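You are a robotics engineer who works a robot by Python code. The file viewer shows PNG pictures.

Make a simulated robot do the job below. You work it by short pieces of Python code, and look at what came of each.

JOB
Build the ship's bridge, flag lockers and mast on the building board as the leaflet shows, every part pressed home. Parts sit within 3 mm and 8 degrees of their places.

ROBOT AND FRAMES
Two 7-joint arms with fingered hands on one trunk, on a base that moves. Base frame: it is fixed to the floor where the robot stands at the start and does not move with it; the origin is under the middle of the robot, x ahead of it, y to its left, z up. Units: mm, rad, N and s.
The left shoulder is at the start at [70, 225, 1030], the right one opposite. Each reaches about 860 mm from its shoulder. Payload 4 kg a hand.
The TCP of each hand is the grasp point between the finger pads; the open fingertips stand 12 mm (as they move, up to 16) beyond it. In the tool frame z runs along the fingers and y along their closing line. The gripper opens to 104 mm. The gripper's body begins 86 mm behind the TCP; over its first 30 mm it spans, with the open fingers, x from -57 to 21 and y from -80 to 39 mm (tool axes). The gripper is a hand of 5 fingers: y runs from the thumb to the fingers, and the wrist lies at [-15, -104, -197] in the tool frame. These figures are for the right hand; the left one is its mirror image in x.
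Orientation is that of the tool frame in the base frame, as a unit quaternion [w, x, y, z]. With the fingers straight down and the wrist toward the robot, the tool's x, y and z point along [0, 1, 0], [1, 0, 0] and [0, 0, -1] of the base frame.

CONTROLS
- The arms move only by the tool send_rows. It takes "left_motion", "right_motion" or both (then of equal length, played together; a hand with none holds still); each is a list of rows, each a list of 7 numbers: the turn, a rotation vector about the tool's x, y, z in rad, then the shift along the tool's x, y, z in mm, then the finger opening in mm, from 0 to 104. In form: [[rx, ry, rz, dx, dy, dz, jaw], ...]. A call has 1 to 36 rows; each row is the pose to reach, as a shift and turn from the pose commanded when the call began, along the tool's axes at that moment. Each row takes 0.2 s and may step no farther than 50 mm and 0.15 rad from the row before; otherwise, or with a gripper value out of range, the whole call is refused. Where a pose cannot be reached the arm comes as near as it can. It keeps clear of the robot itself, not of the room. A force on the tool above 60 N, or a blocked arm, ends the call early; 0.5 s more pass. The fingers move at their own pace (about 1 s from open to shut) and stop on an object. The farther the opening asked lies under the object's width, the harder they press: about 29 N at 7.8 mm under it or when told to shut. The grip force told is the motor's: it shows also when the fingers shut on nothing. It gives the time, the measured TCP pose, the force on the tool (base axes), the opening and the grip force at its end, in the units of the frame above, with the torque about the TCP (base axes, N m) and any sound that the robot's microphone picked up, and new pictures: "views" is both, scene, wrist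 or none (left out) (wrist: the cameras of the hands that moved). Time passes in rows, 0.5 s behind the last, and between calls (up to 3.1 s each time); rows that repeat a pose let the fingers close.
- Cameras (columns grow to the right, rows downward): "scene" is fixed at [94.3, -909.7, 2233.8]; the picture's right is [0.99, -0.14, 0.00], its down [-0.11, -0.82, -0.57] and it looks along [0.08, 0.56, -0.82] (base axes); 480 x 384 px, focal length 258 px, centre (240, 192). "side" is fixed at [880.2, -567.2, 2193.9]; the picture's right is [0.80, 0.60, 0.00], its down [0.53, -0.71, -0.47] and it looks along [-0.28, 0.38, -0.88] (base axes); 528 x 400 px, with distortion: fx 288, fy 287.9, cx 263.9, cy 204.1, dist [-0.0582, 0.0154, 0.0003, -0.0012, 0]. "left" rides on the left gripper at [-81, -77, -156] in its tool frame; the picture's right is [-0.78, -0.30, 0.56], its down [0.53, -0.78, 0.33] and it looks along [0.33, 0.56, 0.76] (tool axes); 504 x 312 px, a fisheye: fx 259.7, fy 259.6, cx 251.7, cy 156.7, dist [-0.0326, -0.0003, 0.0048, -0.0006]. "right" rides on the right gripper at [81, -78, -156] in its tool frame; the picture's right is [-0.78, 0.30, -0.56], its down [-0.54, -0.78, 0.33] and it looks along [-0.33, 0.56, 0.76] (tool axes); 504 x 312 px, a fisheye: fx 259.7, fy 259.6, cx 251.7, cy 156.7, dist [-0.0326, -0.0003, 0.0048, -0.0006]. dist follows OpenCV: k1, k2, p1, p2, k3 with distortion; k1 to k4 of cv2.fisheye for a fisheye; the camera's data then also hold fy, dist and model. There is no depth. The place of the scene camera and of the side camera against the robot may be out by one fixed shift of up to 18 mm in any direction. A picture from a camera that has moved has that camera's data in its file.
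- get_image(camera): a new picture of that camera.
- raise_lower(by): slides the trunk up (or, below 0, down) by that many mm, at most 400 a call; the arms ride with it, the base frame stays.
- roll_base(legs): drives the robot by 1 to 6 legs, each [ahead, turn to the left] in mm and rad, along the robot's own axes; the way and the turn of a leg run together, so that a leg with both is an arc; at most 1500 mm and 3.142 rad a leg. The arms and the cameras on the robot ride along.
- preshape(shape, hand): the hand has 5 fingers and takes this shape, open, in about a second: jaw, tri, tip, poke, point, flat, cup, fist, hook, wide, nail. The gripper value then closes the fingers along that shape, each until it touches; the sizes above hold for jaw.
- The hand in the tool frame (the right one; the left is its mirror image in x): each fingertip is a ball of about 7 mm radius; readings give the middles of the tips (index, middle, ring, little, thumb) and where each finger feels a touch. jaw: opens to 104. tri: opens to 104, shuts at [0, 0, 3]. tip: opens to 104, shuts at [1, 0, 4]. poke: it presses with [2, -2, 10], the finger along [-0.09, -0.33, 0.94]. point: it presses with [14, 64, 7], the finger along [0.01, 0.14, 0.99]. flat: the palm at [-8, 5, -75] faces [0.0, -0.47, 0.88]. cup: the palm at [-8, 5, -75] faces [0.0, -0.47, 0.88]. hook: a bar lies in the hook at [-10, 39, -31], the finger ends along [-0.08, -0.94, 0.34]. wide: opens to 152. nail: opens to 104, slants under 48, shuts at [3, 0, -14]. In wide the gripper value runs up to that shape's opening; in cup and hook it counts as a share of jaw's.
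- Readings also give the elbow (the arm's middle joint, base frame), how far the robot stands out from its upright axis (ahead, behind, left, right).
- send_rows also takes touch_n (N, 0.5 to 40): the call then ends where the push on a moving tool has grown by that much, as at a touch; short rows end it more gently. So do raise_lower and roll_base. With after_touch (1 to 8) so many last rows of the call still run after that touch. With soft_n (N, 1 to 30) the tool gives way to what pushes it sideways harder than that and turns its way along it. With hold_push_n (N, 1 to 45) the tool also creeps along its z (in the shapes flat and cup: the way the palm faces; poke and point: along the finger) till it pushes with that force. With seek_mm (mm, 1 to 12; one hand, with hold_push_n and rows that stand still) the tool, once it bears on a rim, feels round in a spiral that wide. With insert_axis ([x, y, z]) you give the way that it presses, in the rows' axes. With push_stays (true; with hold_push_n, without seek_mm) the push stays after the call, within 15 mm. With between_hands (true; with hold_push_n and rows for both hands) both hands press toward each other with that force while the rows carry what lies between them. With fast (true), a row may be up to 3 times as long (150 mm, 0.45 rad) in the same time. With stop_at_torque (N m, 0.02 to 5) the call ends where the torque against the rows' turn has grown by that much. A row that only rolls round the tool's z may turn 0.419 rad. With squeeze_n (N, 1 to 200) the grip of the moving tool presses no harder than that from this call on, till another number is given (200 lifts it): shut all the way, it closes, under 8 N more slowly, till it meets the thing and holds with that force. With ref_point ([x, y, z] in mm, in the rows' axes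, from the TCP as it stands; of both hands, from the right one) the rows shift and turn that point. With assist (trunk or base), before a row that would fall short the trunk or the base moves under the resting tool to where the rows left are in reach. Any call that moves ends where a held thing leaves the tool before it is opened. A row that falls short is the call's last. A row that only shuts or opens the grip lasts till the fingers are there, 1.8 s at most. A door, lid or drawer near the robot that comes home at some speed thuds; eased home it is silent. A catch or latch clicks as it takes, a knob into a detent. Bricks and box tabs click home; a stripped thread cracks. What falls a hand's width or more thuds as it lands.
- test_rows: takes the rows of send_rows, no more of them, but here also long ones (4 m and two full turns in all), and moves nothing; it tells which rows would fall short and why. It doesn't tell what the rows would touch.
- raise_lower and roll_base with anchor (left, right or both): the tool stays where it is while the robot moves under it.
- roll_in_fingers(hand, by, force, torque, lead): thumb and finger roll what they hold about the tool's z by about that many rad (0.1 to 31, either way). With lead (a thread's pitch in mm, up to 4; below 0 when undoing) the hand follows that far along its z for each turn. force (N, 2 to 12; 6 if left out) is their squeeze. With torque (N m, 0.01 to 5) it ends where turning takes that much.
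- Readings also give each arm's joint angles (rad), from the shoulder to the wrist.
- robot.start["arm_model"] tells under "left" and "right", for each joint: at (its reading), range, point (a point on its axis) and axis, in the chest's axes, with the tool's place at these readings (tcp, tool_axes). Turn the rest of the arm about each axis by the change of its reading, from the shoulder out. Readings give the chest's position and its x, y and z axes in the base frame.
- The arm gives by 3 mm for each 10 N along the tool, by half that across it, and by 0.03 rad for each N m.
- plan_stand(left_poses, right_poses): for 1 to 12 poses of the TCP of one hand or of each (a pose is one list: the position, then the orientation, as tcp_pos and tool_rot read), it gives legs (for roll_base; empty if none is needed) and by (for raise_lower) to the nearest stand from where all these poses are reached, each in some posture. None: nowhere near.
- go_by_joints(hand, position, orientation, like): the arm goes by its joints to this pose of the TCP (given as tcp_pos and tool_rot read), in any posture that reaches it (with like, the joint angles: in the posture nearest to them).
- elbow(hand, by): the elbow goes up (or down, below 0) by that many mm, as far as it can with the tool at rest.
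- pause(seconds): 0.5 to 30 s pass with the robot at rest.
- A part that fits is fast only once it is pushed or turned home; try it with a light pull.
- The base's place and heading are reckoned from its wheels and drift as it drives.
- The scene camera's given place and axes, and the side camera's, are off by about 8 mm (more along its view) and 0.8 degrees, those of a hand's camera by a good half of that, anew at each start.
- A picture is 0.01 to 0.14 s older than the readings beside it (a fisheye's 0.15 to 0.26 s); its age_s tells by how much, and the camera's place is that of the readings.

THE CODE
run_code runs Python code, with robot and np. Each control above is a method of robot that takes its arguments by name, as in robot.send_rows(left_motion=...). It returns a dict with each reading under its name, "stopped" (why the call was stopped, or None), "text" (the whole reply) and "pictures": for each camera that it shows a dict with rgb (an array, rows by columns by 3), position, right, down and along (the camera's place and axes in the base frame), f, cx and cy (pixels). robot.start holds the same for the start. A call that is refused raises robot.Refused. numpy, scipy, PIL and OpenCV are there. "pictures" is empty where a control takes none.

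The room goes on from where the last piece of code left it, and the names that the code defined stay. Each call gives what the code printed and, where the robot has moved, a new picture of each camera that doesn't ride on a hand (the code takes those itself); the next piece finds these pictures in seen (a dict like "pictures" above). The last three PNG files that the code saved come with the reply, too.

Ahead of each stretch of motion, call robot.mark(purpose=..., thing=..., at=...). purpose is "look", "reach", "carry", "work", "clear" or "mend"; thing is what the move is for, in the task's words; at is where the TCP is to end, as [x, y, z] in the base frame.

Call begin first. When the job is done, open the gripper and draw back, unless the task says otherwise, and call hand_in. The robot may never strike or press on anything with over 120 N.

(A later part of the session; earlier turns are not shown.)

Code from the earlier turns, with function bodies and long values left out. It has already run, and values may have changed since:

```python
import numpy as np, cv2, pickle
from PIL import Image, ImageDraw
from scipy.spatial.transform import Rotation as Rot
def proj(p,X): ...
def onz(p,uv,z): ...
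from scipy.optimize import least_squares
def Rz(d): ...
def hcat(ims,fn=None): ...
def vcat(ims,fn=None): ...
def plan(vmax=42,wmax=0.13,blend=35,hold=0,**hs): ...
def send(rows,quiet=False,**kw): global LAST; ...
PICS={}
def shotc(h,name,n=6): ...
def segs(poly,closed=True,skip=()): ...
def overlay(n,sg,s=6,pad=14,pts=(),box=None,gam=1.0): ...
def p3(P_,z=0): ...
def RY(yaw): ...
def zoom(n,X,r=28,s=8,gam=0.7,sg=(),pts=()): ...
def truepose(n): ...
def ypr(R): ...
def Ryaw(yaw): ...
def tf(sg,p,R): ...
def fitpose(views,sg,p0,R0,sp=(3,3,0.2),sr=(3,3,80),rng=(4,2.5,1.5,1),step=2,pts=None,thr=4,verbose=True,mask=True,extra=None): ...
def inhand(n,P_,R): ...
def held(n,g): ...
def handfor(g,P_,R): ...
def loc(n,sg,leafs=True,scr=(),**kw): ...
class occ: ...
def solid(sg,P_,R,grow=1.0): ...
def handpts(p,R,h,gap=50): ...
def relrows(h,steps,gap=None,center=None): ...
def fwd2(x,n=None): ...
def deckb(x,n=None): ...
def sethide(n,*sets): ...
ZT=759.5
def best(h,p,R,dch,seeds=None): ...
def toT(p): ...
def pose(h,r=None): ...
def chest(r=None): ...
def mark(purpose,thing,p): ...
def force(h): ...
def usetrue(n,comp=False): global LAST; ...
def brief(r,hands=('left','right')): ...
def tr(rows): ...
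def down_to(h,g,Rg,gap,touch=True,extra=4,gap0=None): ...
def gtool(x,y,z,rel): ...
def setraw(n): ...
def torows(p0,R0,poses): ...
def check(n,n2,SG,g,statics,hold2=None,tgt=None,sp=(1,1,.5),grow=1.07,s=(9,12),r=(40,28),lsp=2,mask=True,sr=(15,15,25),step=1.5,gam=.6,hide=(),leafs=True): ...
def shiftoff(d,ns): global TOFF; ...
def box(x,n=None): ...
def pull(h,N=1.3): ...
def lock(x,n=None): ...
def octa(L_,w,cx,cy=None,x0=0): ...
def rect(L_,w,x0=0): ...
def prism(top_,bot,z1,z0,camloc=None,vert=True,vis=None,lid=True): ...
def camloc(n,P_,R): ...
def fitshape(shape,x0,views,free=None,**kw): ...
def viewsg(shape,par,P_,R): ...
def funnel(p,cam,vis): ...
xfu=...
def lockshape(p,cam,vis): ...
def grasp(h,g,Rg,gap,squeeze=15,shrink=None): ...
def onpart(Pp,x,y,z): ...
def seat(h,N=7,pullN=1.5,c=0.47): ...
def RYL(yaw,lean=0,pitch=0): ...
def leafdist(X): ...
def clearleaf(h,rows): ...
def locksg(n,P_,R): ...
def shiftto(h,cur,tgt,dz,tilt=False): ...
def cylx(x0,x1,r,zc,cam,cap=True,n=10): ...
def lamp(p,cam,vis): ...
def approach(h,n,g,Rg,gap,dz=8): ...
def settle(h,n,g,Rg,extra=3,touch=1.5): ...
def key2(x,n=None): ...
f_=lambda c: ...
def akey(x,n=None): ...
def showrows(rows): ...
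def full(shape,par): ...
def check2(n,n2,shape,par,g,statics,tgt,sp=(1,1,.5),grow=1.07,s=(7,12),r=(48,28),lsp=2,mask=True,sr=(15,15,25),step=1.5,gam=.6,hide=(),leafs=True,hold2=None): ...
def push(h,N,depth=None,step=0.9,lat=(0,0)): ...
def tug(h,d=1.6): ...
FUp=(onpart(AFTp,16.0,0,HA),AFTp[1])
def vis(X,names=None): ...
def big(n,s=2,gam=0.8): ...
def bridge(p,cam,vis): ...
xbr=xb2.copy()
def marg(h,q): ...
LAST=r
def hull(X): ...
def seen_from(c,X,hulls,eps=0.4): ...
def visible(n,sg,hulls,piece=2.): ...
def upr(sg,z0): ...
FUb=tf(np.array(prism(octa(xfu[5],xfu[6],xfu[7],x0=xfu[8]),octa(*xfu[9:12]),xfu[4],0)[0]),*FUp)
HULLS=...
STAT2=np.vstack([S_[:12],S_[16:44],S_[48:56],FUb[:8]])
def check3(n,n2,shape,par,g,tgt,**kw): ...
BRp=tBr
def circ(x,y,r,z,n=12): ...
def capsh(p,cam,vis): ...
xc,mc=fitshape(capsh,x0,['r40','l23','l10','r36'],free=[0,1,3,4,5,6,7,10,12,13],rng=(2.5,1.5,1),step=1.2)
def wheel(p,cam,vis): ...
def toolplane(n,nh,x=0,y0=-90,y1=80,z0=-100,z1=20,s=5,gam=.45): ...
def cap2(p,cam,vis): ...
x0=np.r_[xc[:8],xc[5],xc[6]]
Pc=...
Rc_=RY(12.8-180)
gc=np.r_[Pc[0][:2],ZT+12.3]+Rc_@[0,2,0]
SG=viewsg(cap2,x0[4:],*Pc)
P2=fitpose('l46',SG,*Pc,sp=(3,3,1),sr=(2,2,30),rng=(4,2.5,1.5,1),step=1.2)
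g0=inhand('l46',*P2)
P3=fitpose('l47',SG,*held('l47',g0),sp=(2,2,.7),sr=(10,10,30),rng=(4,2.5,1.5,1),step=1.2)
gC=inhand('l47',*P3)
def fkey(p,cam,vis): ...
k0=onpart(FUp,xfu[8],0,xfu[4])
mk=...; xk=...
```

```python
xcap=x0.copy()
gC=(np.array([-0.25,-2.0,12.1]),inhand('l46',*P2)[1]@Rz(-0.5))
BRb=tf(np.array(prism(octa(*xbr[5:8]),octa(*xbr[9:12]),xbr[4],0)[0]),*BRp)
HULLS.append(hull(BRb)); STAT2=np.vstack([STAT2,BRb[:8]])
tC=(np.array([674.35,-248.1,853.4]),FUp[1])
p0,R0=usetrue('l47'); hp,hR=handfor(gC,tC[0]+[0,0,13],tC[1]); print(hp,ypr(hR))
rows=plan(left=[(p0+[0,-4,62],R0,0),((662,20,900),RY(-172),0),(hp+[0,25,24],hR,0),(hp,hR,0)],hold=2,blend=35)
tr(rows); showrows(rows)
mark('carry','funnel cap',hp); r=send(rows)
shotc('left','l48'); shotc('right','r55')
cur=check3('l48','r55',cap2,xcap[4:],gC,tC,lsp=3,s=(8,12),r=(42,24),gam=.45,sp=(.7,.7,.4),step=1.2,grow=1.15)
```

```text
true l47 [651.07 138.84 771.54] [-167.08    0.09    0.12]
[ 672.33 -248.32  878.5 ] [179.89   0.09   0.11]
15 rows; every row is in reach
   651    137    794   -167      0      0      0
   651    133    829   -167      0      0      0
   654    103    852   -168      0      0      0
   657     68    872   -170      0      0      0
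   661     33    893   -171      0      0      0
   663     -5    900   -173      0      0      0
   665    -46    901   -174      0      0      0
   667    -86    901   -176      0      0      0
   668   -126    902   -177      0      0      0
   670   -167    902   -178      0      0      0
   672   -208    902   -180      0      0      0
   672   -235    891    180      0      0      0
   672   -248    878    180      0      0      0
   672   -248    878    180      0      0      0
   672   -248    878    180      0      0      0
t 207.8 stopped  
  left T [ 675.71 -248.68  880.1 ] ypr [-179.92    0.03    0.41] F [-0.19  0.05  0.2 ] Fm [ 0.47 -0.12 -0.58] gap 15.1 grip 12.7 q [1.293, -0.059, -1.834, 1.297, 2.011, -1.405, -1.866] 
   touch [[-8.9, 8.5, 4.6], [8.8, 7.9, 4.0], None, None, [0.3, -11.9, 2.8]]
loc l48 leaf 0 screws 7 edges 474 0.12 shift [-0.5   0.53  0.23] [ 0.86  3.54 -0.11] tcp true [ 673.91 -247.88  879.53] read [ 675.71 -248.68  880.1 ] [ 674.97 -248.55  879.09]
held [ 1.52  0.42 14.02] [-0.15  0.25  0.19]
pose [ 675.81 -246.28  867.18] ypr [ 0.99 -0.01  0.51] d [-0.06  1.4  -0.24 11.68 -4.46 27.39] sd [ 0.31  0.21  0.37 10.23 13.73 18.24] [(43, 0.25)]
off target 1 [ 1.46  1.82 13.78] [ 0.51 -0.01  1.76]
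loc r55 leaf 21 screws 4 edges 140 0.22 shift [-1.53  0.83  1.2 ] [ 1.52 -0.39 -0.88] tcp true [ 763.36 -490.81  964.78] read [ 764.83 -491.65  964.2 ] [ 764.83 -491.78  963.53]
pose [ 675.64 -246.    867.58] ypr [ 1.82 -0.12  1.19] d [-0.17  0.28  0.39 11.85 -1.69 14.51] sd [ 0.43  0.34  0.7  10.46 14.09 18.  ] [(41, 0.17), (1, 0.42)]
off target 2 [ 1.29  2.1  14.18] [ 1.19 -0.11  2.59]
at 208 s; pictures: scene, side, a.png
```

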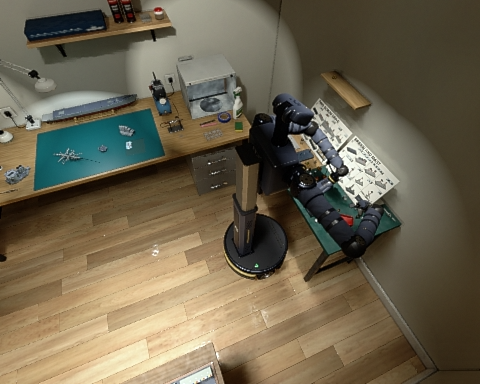

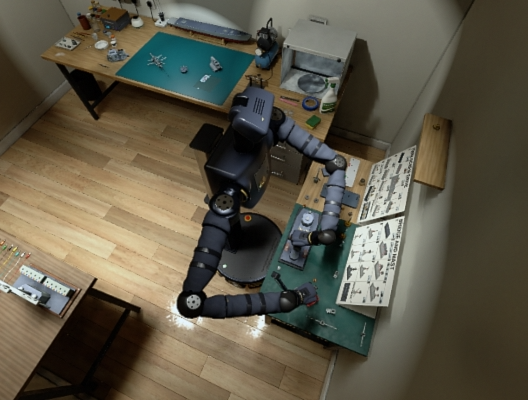

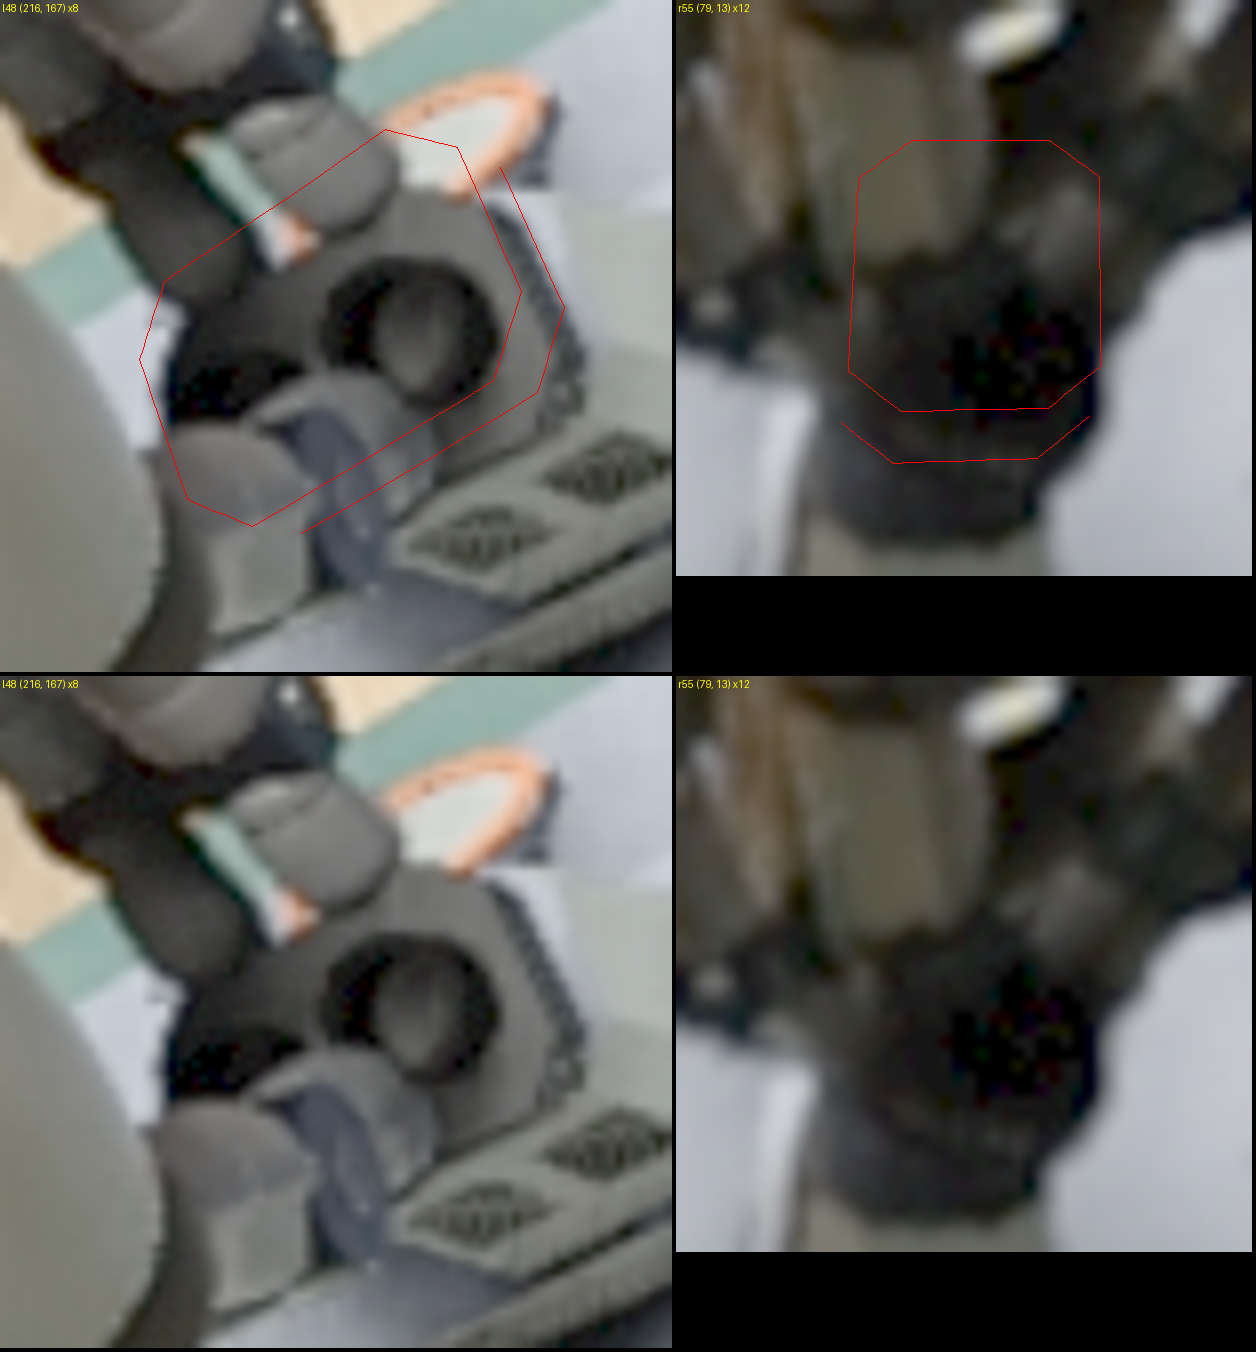

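```python
shotc('left','l48b',16); shotc('right','r55b',16)
for k in ['position','right','down','along']:
    PICS['l48b'][k]=PICS['l48'][k]; PICS['r55b'][k]=PICS['r55'][k]
hcat([overlay('l48b',[],14,box=(228,180,298,242),gam=.45),overlay('r55b',[],16,box=(82,22,124,66),gam=.33)],'a.png')
print(LAST['left_fingertips'],LAST['left_touch'])
```

```text
[[-9.2, 13.4, 4.2], [8.5, 12.9, 2.6], [24.5, -4.5, -66.0], [36.5, -4.3, -70.8], [0.1, -13.9, 0.9]] [[-8.9, 8.5, 4.6], [8.8, 7.9, 4.0], None, None, [0.3, -11.9, 2.8]]
at 208 s; pictures: a.png
```

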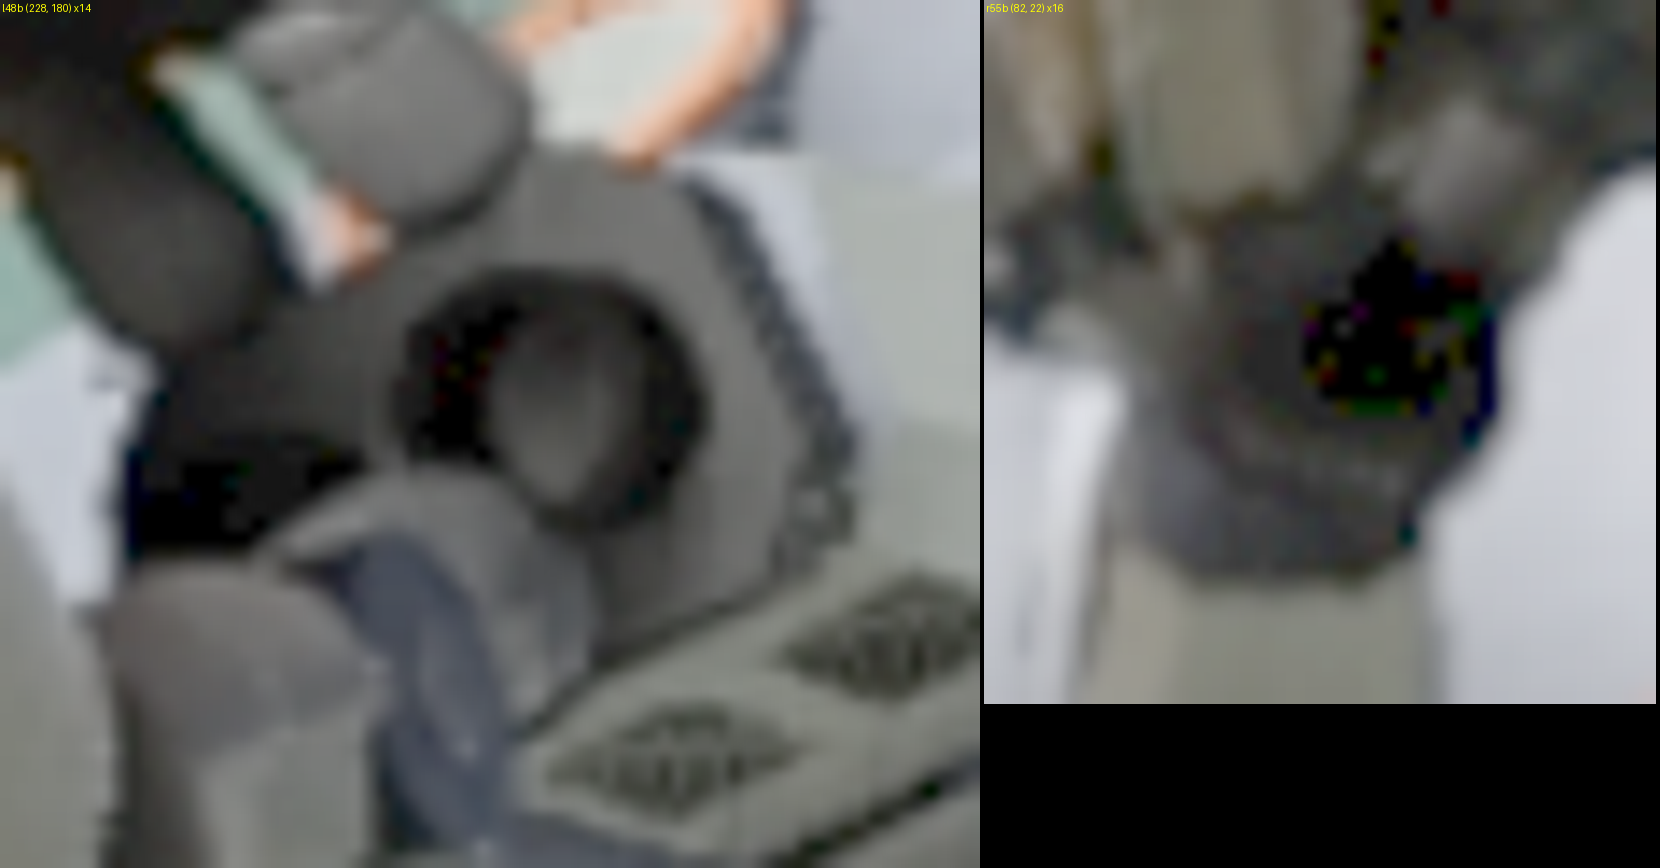

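```python
U=lambda x,y,o=(228,180),s=14:(o[0]+x/s,o[1]+y/s)
pts=[('l48b',(14.7,14.2,8.4),U(555,145)),('l48b',(20.75,8.2,8.4),U(672,176)),('l48b',(20.75,-8.2,8.4),U(808,440)),('l48b',(14.7,-14.2,8.4),U(770,572)),('l48b',(-14.7,14.2,8.4),U(165,360)),('l48b',(-20.75,8.2,8.4),U(125,450)),('l48b',(20.5,7.5,0),U(735,200)),('l48b',(20.5,-7.5,0),U(858,440)),('l48b',(14.5,-13.5,0),U(848,545))]
H_=held('l48',gC)
def f(d):
    P_=H_[0]+d[:3]; R=Rot.from_rotvec(d[3:]).as_matrix()@H_[1]
    return np.concatenate([proj(PICS[n],P_+R@np.array(X))-uv for n,X,uv in pts]+[d[:3]*0.02])
s=least_squares(f,np.r_[0,0,0,0,.3,0]); d=s.x; Pt=(H_[0]+d[:3],Rot.from_rotvec(d[3:]).as_matrix()@H_[1]); print(d[:3],np.degrees(d[3:]),s.fun.round(1))
SGt=lambda n:np.array(list(segs(p3(octa(41.5,28.4,6.05),8.4)))+list(segs(p3(octa(41,27,6.05),0),skip=(1,2,3,4,5))))
Pt2=fitpose('l48b',SGt,*Pt,sp=(2,2,2),sr=(60,60,60),rng=(1.5,1),step=1,pts=pts)
print(Pt2[0]-tC[0],np.degrees(Rot.from_matrix(Pt2[1]@tC[1].T).as_rotvec()))
hp_,hR_=truepose('l48'); print('tips in cap frame',[(Pt2[1].T@(hp_+hR_@np.array(t)-Pt2[0])).round(1) for t in LAST['left_touch'] if t])
ex_=list(SGt(0))+segs(circ(10.5,0,7,18))+segs(circ(10.5,0,7,8.4))+segs(circ(-10.5,0,7,18))
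hcat([overlay('l48b',tf(ex_,*Pt2),12,box=(228,180,298,242),gam=.45),overlay('r55b',list(tf(ex_,*Pt2))+list(FUb[:8]),16,box=(82,22,124,66),gam=.33)],'a.png')
```

```text
[ -2.04  -1.22 -10.72] [ 3.8  17.36 -3.22] [-0.1 -0.6  0.9  0.5  0.2  0.5 -0.2  1.   0.2 -0.8  0.6  1.9  0.7 -1.1 -0.1 -1.7 -2.3  0.4 -0.  -0.  -0.2]
pose [ 673.63 -249.53  855.9 ] ypr [-3.03 16.13  2.87] d [ -0.2   -0.63  -0.8   -4.92 -27.71   6.05] sd [ 0.48  0.4   0.91 10.31 17.17  7.06] [(63, 0.11)]
[-0.72 -1.43  2.5 ] [ 3.39 16.02 -2.65]
tips in cap frame [array([10.8, 13.7, 15.3]), array([-6.7, 12.4, 17.3]), array([ 3.2, -5.8, 23.2])]
at 208 s; pictures: a.png
```

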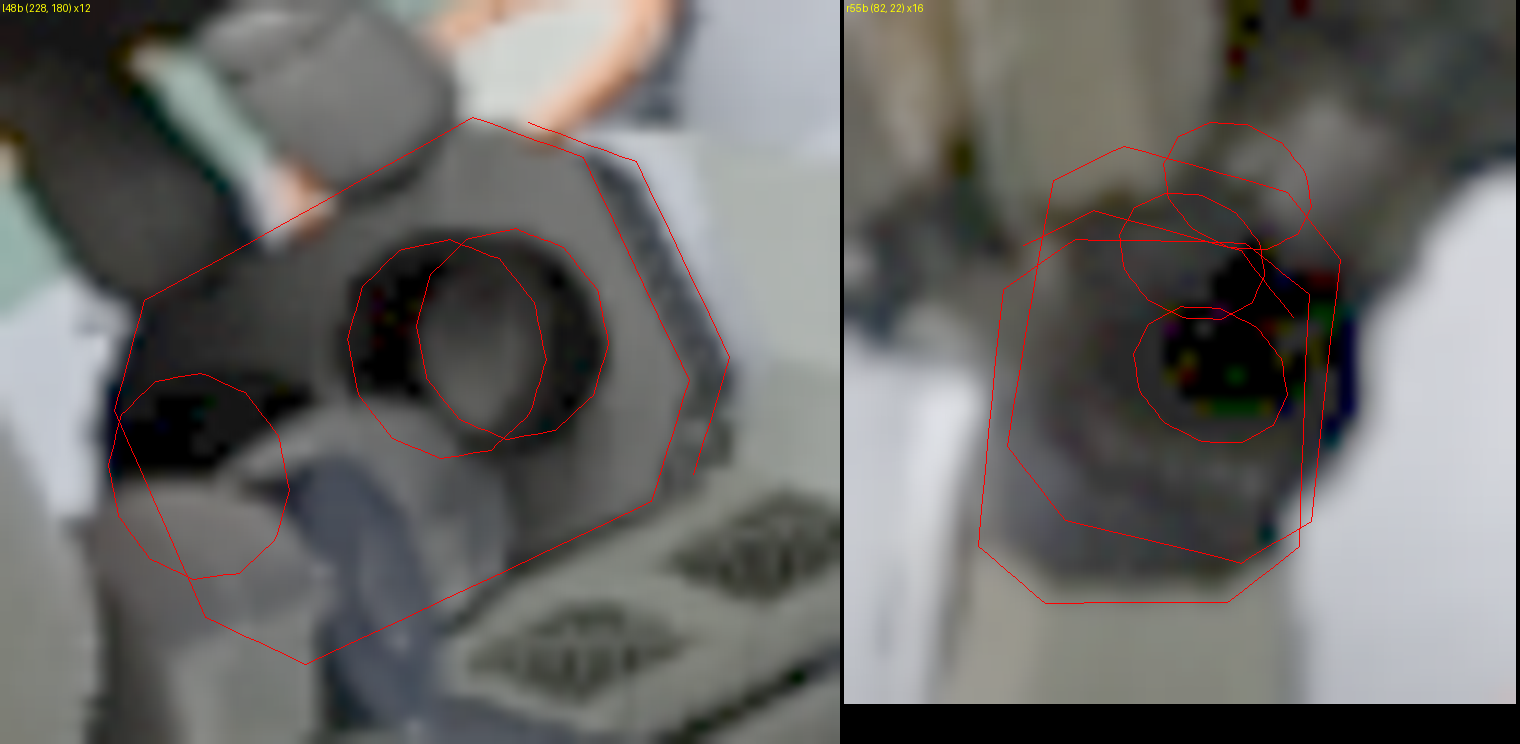

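```python
V=lambda x,y:(82+(x-984)/16,22+y/16)
pr_=[('r55b',(-20.5,7.5,0),V(1245,465)),('r55b',(-20.5,-7.5,0),V(1410,525)),('r55b',(-14.5,-13.5,0),V(1470,480)),('r55b',(-14.7,-14.2,8.4),V(1500,415))]
tt=[hp_+hR_@np.array(t) for t in LAST['left_touch'] if t]
def f(d,use=1):
    P_=H_[0]+d[:3]; R=Rot.from_rotvec(d[3:6]).as_matrix()@H_[1]; sc=np.array([d[6],d[7],d[8]])
    r=[(proj(PICS[n],P_+R@(np.array(X)*sc))-uv)/0.7 for n,X,uv in pts]+[(proj(PICS[n],P_+R@(np.array(X)*sc))-uv)/1.0*use for n,X,uv in pr_]
    L=[R.T@(t-P_) for t in tt]
    r.append(np.array([(L[0][1]-13.2*sc[1])/1.5,(L[1][1]-13.2*sc[1])/1.5,(L[0][2]-8*sc[2])/1,(L[1][2]-8*sc[2])/1]))
    r.append((sc-1)/[.04,.04,.15])
    return np.concatenate(r)
for use in(0,1):
    s=least_squares(f,np.r_[0,0,-4,0,.45,0,1,1,1],args=(use,)); d=s.x; Pt=(H_[0]+d[:3],Rot.from_rotvec(d[3:6]).as_matrix()@H_[1]); print(Pt[0]-tC[0],np.degrees(Rot.from_matrix(Pt[1]@tC[1].T).as_rotvec()),d[6:],s.fun.round(1))
print([(Pt[1].T@(t-Pt[0])).round(1) for t in tt])
ex2=np.array(ex_)*d[6:]
hcat([overlay('l48b',tf(ex2,*Pt),12,box=(228,180,298,242),gam=.45),overlay('r55b',list(tf(ex2,*Pt))+list(FUb[:8]),16,box=(82,22,124,66),gam=.33)],'a.png')
```

```text
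[2.4  1.99 8.8 ] [-1.06 15.32 -1.17] [0.93 0.98 1.18] [-0.3 -1.5  1.   0.2  0.2  0.2 -0.2  1.2  0.1 -1.4  0.6  2.8  1.1 -1.   0.  -2.  -2.9  1.1 -0.   0.  -0.  -0.  -0.  -0.   0.  -0.   1.1  0.4 -0.1  0.5 -1.8
 -0.5  1.2]
[2.52 1.97 9.05] [-0.56 15.38 -1.16] [0.93 0.98 1.13] [-0.3 -1.5  1.1  0.2  0.3  0.3 -0.   1.3  0.  -1.2  0.6  3.   1.  -1.1 -0.  -2.  -3.   1.2 -0.6  0.6 -1.  -0.9 -0.7 -0.3  0.8 -0.6  1.1  0.4  0.   0.7 -1.6
 -0.4  0.8]
[array([ 6.6, 14.6,  9. ]), array([-11.1,  13.6,   9.7]), array([-2. , -4.9, 16.1])]
at 208 s; pictures: a.png
```

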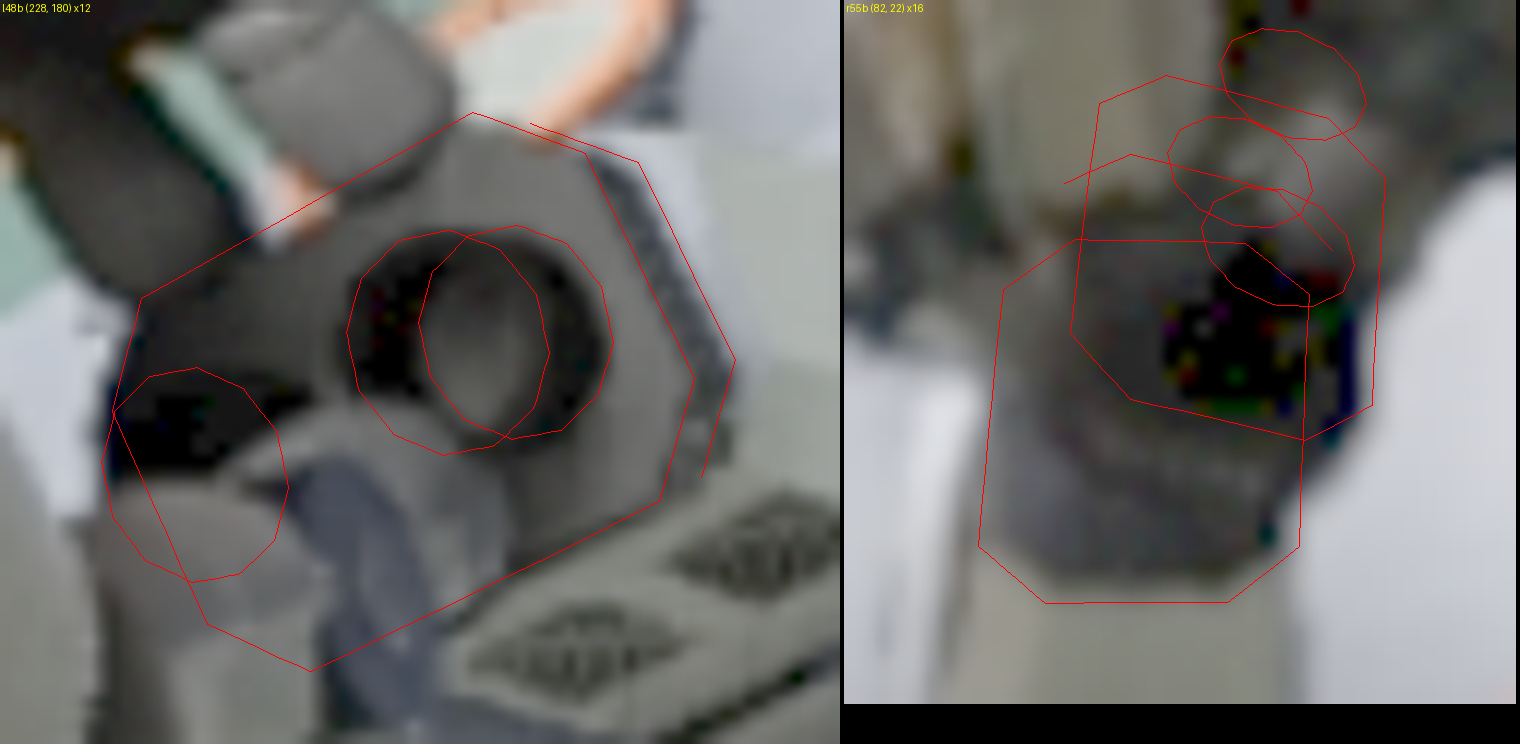

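```python
Pt=(Pt[0],Rot.from_rotvec(np.radians([0.5,16,-1.3])).as_matrix()@tC[1]); gC=inhand('l48',*Pt)
usetrue('l48')
dd=tC[0]+[0,0,10]-Pt[0]; rv=Rot.from_matrix(tC[1]@Pt[1].T).as_rotvec()
st=[(dd*s+[0,0,2*np.sin(np.pi*s)],rv*s) for s in(.2,.55,.85,1,1,1)]
rows=relrows('left',st,center=Pt[0]); tr(rows)
mark('mend','funnel cap',handfor(gC,tC[0]+[0,0,10],tC[1])[0]); r=send(rows)
shotc('left','l49',12); shotc('right','r56',16)
with occ('l49',solid(ex_,*held('l49',gC),1.15)): loc('l49',visible('l49',STAT2,HULLS),sp=2)
with occ('r56',solid(ex_,*held('l49',gC),1.15),*handpts(*truepose('l49'),'left',16)): loc('r56',visible('r56',STAT2,HULLS),sp=2)
H_=held('l49',gC); print(H_[0]-tC[0],np.degrees(Rot.from_matrix(H_[1]@tC[1].T).as_rotvec()))
sg=list(tf(ex_,*H_))
vcat([hcat([overlay('l49',s_,10,box=(228,180,308,242),gam=.45),overlay('r56',list(s_)+list(FUb[:8])*(len(s_)>0),14,box=(78,22,124,66),gam=.33)]) for s_ in(sg,[])],'a.png')
```

```text
true l48 [ 673.91 -247.88  879.53] [-179.92   -0.17    0.26]
6 rows; every row is in reach
t 209.5 stopped  
  left T [ 666.9  -251.36  877.9 ] ypr [-178.73   15.7     1.05] F [-0.07  1.26 -0.1 ] Fm [-0.19  0.1  -0.12] gap 12.9 grip 12.1 q [1.321, -0.024, -1.841, 1.566, 1.698, -1.274, -1.567] 
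   touch [[-9.0, 6.1, 3.5], [10.0, 5.3, 2.4], None, None, [-2.2, -6.9, 2.1]]
loc l49 leaf 0 screws 7 edges 462 0.14 shift [-1.17  0.42 -0.38] [-1.31 -2.18 -0.85] tcp true [ 665.15 -250.37  878.25] read [ 666.9  -251.36  877.9 ] [ 665.99 -250.58  878.57]
loc r56 leaf 21 screws 3 edges 142 0.2 shift [-2.16  1.29  0.51] [ 0.78 -0.95 -0.89] tcp true [ 763.03 -490.59  964.37] read [ 764.99 -491.79  964.4 ] [ 765.03 -491.89  963.76]
[-1.68 -0.61  9.22] [-0.11  0.04 -0.21]
at 209 s; pictures: scene, side, a.png
```

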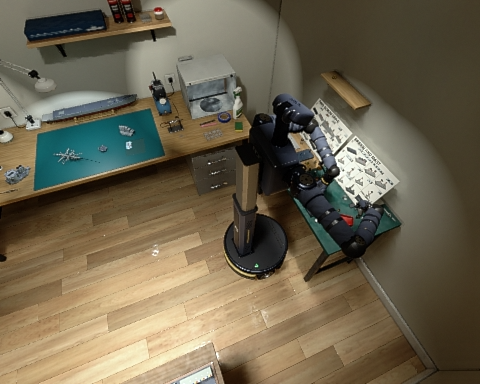

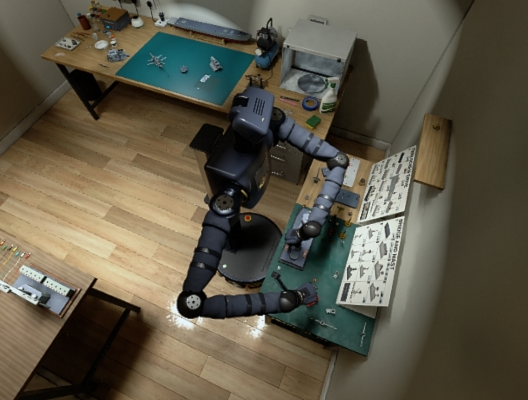

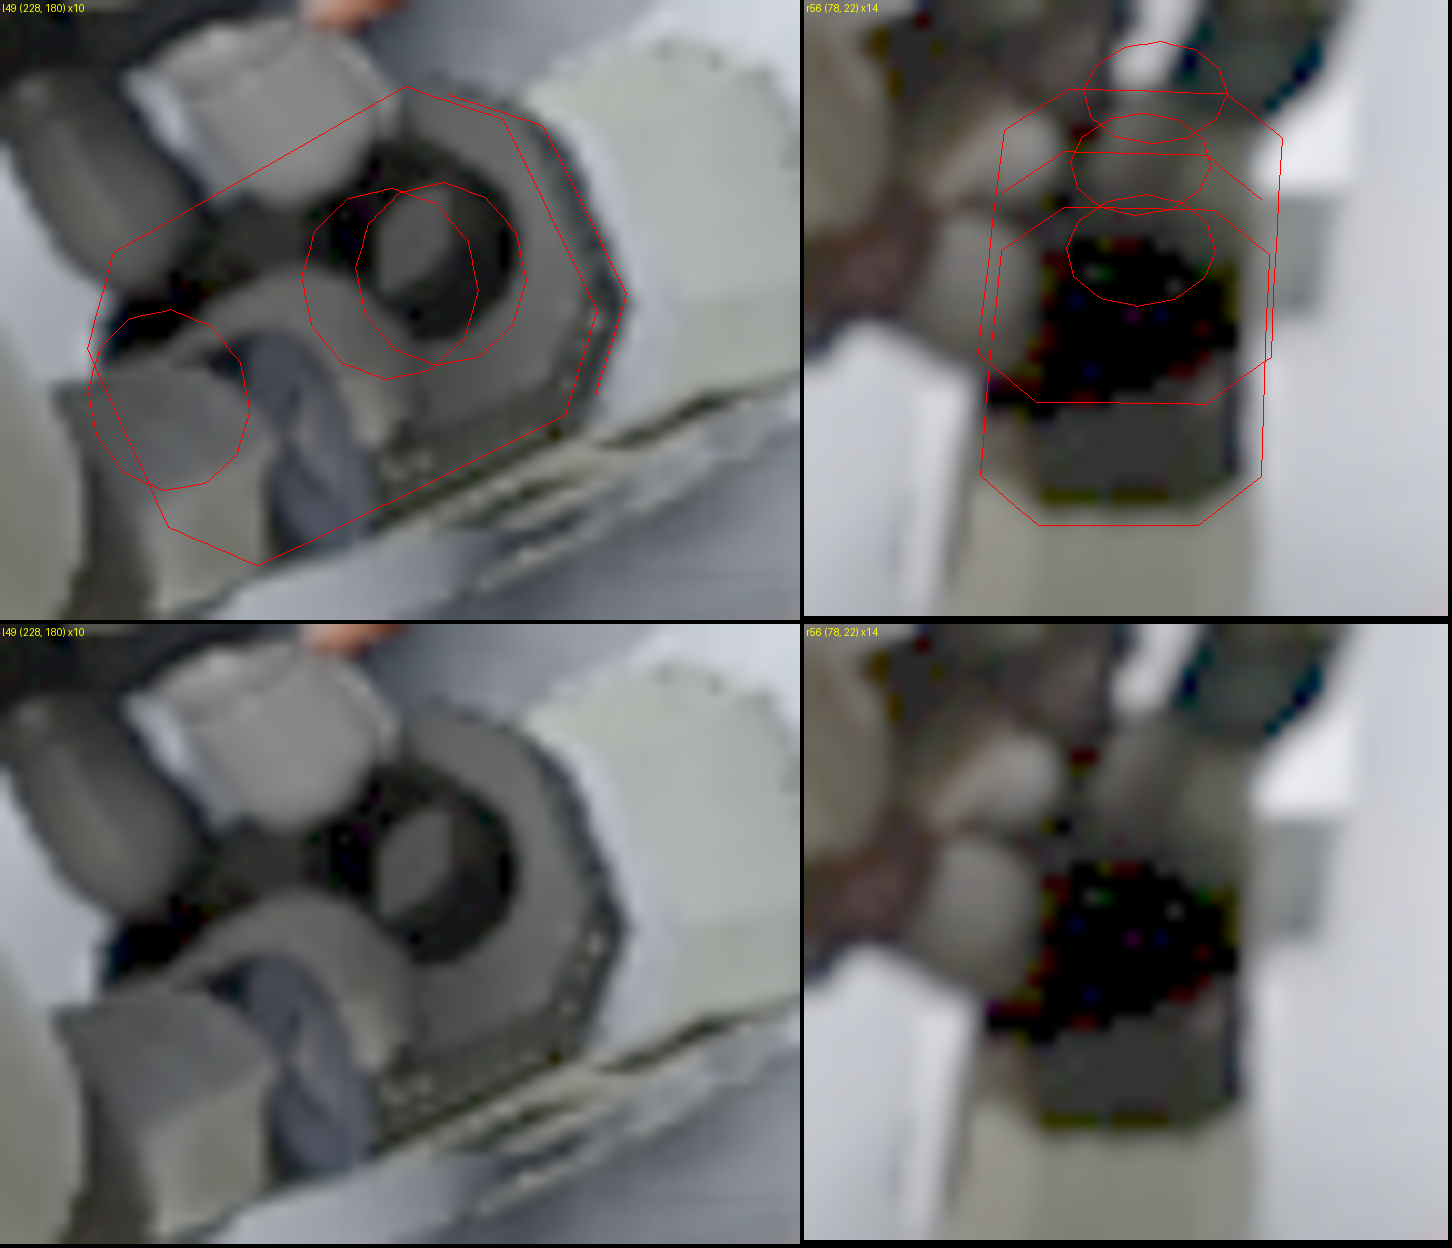

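```python
shotc('left','l49b',24); shotc('right','r56b',24)
for k in ['position','right','down','along']:
    PICS['l49b'][k]=PICS['l49'][k]; PICS['r56b'][k]=PICS['r56'][k]
def stretch(n,box,s,hi=70,gam=.7,sg=()):
    p=PICS[n]; old=p['rgb']; p['rgb']=(255*np.clip(old.astype(float).mean(2,keepdims=True)/hi,0,1)**gam).repeat(3,2).astype(np.uint8)
    try: return overlay(n,list(sg),s,box=box)
    finally: p['rgb']=old
hcat([stretch('l49b',(232,180,298,238),15,70),stretch('r56b',(86,30,116,66),22,22)],'a.png')
print(LAST['left_fingertips'],LAST['left_touch'])
```

```text
[[-7.4, 10.1, 2.9], [10.1, 10.3, 3.5], [25.6, -3.8, -64.8], [36.5, -4.3, -70.8], [-0.8, -10.7, 1.8]] [[-9.0, 6.1, 3.5], [10.0, 5.3, 2.4], None, None, [-2.2, -6.9, 2.1]]
at 209 s; pictures: a.png
```

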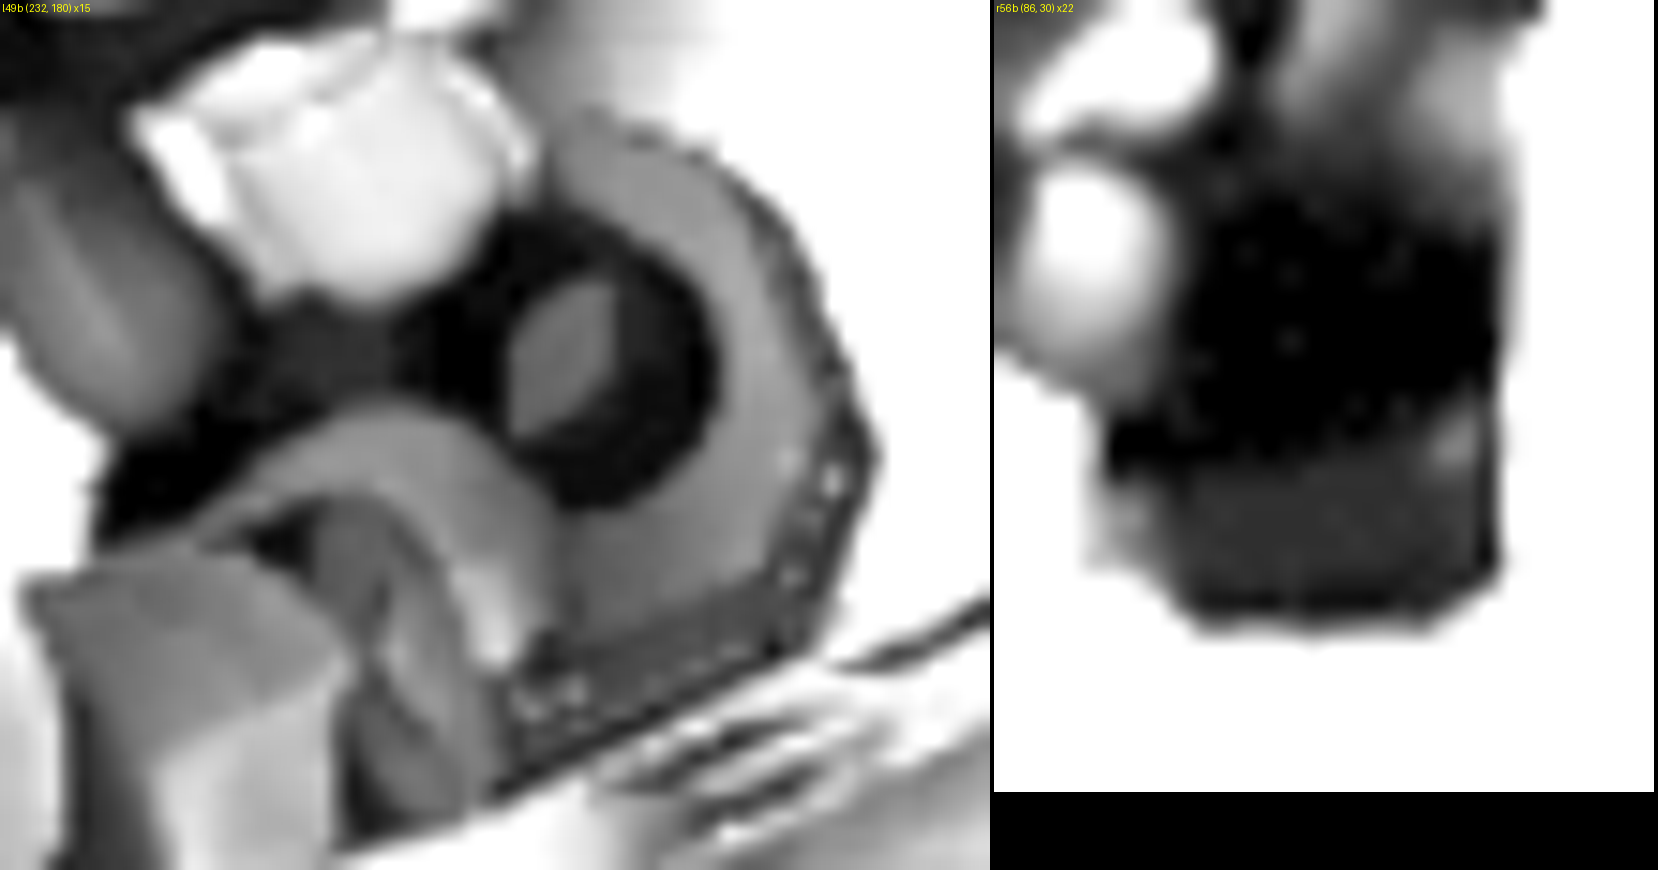

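```python
U=lambda x,y:(232+x/15,180+y/15); V=lambda x,y:(86+(x-994)/22,30+y/22)
pts=[('l49b',(14.7,14.2,8.4),U(590,105)),('l49b',(20.75,8.2,8.4),U(718,158)),('l49b',(20.75,-8.2,8.4),U(815,415)),('l49b',(14.7,-14.2,8.4),U(765,565)),('l49b',(20.75,8.2,0),U(790,222)),('l49b',(20.75,-8.2,0),U(880,452)),('l49b',(14.7,-14.2,0),U(822,645))]
pr_=[('r56b',(-20.75,8.2,0),V(1170,487)),('r56b',(-20.75,-8.2,0),V(1405,448)),('r56b',(-14.7,-14.2,0),V(1495,380))]
hp_,hR_=truepose('l49'); tt=[hp_+hR_@np.array(t) for t in LAST['left_touch'] if t]
def f(d):
    P_=tC[0]+d[:3]; R=Rot.from_rotvec(d[3:6]).as_matrix()@tC[1]; sc=np.array([d[6],d[7],d[8]])
    r=[(proj(PICS[n],P_+R@(np.array(X)*sc))-uv)/0.6 for n,X,uv in pts+pr_]
    r.append((sc-1)/[.02,.03,.15])
    return np.concatenate(r)
s=least_squares(f,np.r_[0,0,9,0,-.2,0,1,1,1]); d=s.x; Pt=(tC[0]+d[:3],Rot.from_rotvec(d[3:6]).as_matrix()@tC[1]); print(d[:3],np.degrees(d[3:6]),d[6:],s.fun.round(1),np.sqrt(np.diag(np.linalg.inv(s.jac.T@s.jac))))
print([(Pt[1].T@(t-Pt[0])).round(1) for t in tt],inhand('l49',*Pt))
def cap3(p,cam,vis):
    H,L_,w,c_=p[:4]
    return prism(octa(L_,w,c_),octa(L_,w,c_),H,0,cam,vis=vis,vert=False)
pc3=[8.4*d[8],41.5*d[6],28.4*d[7],6.05]; SG=viewsg(cap3,pc3,*Pt)
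hcat([stretch('l49b',(232,180,298,238),15,70,sg=list(tf(SG('l49b'),*Pt))+list(tf(segs(circ(10.3,0,7.3,pc3[0]))+segs(circ(10.3,0,7.3,pc3[0]+9)),*Pt))),stretch('r56b',(86,30,116,66),22,22,sg=list(tf(SG('r56b'),*Pt))+list(FUb[:8]))],'a.png')
```

```text
[-1.65 -0.71 11.43] [-12.03 -16.57  -2.36] [0.99 0.97 1.2 ] [ 0.3 -0.3  1.3 -0.8  1.4  0.7 -1.3  0.7 -0.6 -1.  -0.1  2.3 -1.5 -3.3 -0.4  1.   1.1  0.2  2.  -0.5 -0.7 -1.2  1.3] [0.28 0.53 0.75 0.04 0.03 0.01 0.02 0.02 0.11]
[array([ 4.4,  9.9, 12.8]), array([-14.3,   8.2,  10. ]), array([-1.9, -3.5, 12.7])] (array([-1.68, -3.65, 14.94]), array([[-0.98, -0.05, -0.2 ],
       [-0.05,  1.  ,  0.01],
       [ 0.2 ,  0.02, -0.98]]))
at 209 s; pictures: a.png
```

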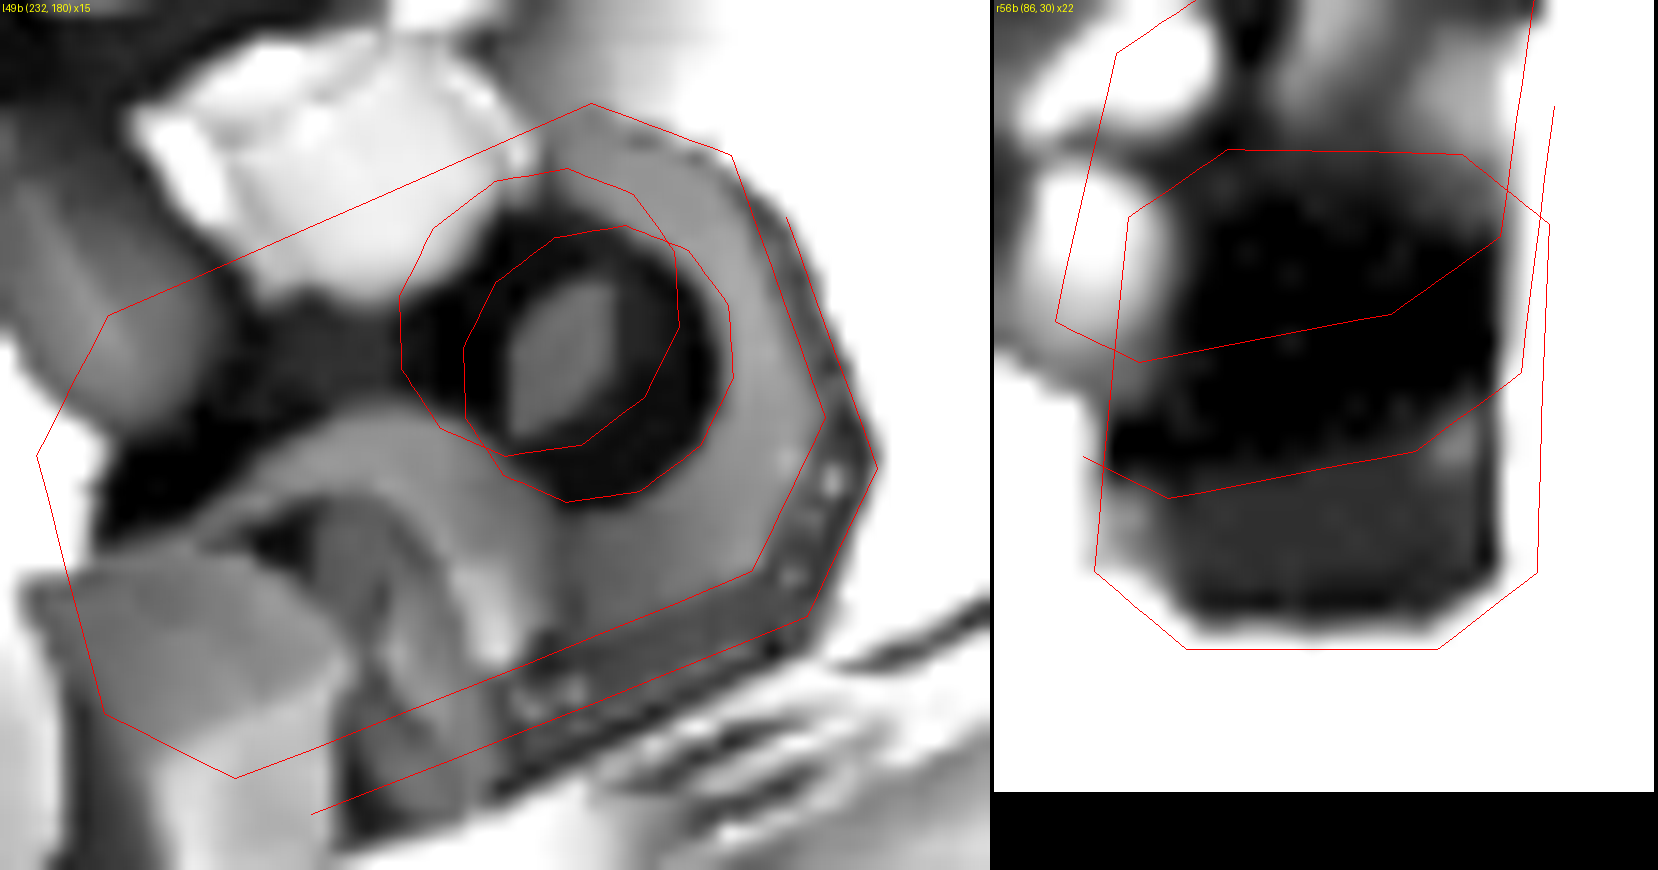

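```python
def box_(n,X,r): uv=proj(PICS[n],np.array(X,float)); return (int(uv[0]-r),int(uv[1]-r),int(uv[0]+r),int(uv[1]+r))
def avg(names,X,r,s,hi,gam=.7):
    # average several pictures from nearly the same place, registered on the plane of the cap's top
    ref=PICS[names[0]]; b=box_(names[0],X,r); N_=int((b[2]-b[0])*s/3)
    g=np.stack(np.meshgrid(b[0]+(np.arange(N_)+.5)*3/s,b[1]+(np.arange(N_)+.5)*3/s),-1).reshape(-1,2)
    Xs=np.array([onz(ref,q,X[2]) for q in g]); acc=0
    for n in names:
        uv=proj(PICS[n],Xs).reshape(N_,N_,2).astype(np.float32)-.5
        acc=acc+cv2.remap(PICS[n]['rgb'].astype(np.float32).mean(2),uv[...,0],uv[...,1],cv2.INTER_CUBIC)
    a=(255*np.clip(acc/len(names)/hi,0,1)**gam).astype(np.uint8)
    return Image.fromarray(a).resize((N_*3,N_*3),Image.BICUBIC).convert('RGB')
X=(652,139,768)
hcat([stretch('r40',box_('r40',X,24),16,150),stretch('l23',box_('l23',X,24),16,220)],'a.png')
hcat([stretch('l46',box_('l46',X,34),12,60),stretch('r36',box_('r36',X,24),16,150)],'b.png')
print(box_('r40',X,24),box_('l23',X,24),box_('l46',X,34))
```

```text
(8, 109, 56, 157) (394, 253, 442, 301) (219, 174, 287, 242)
at 209 s; pictures: a.png, b.png
```

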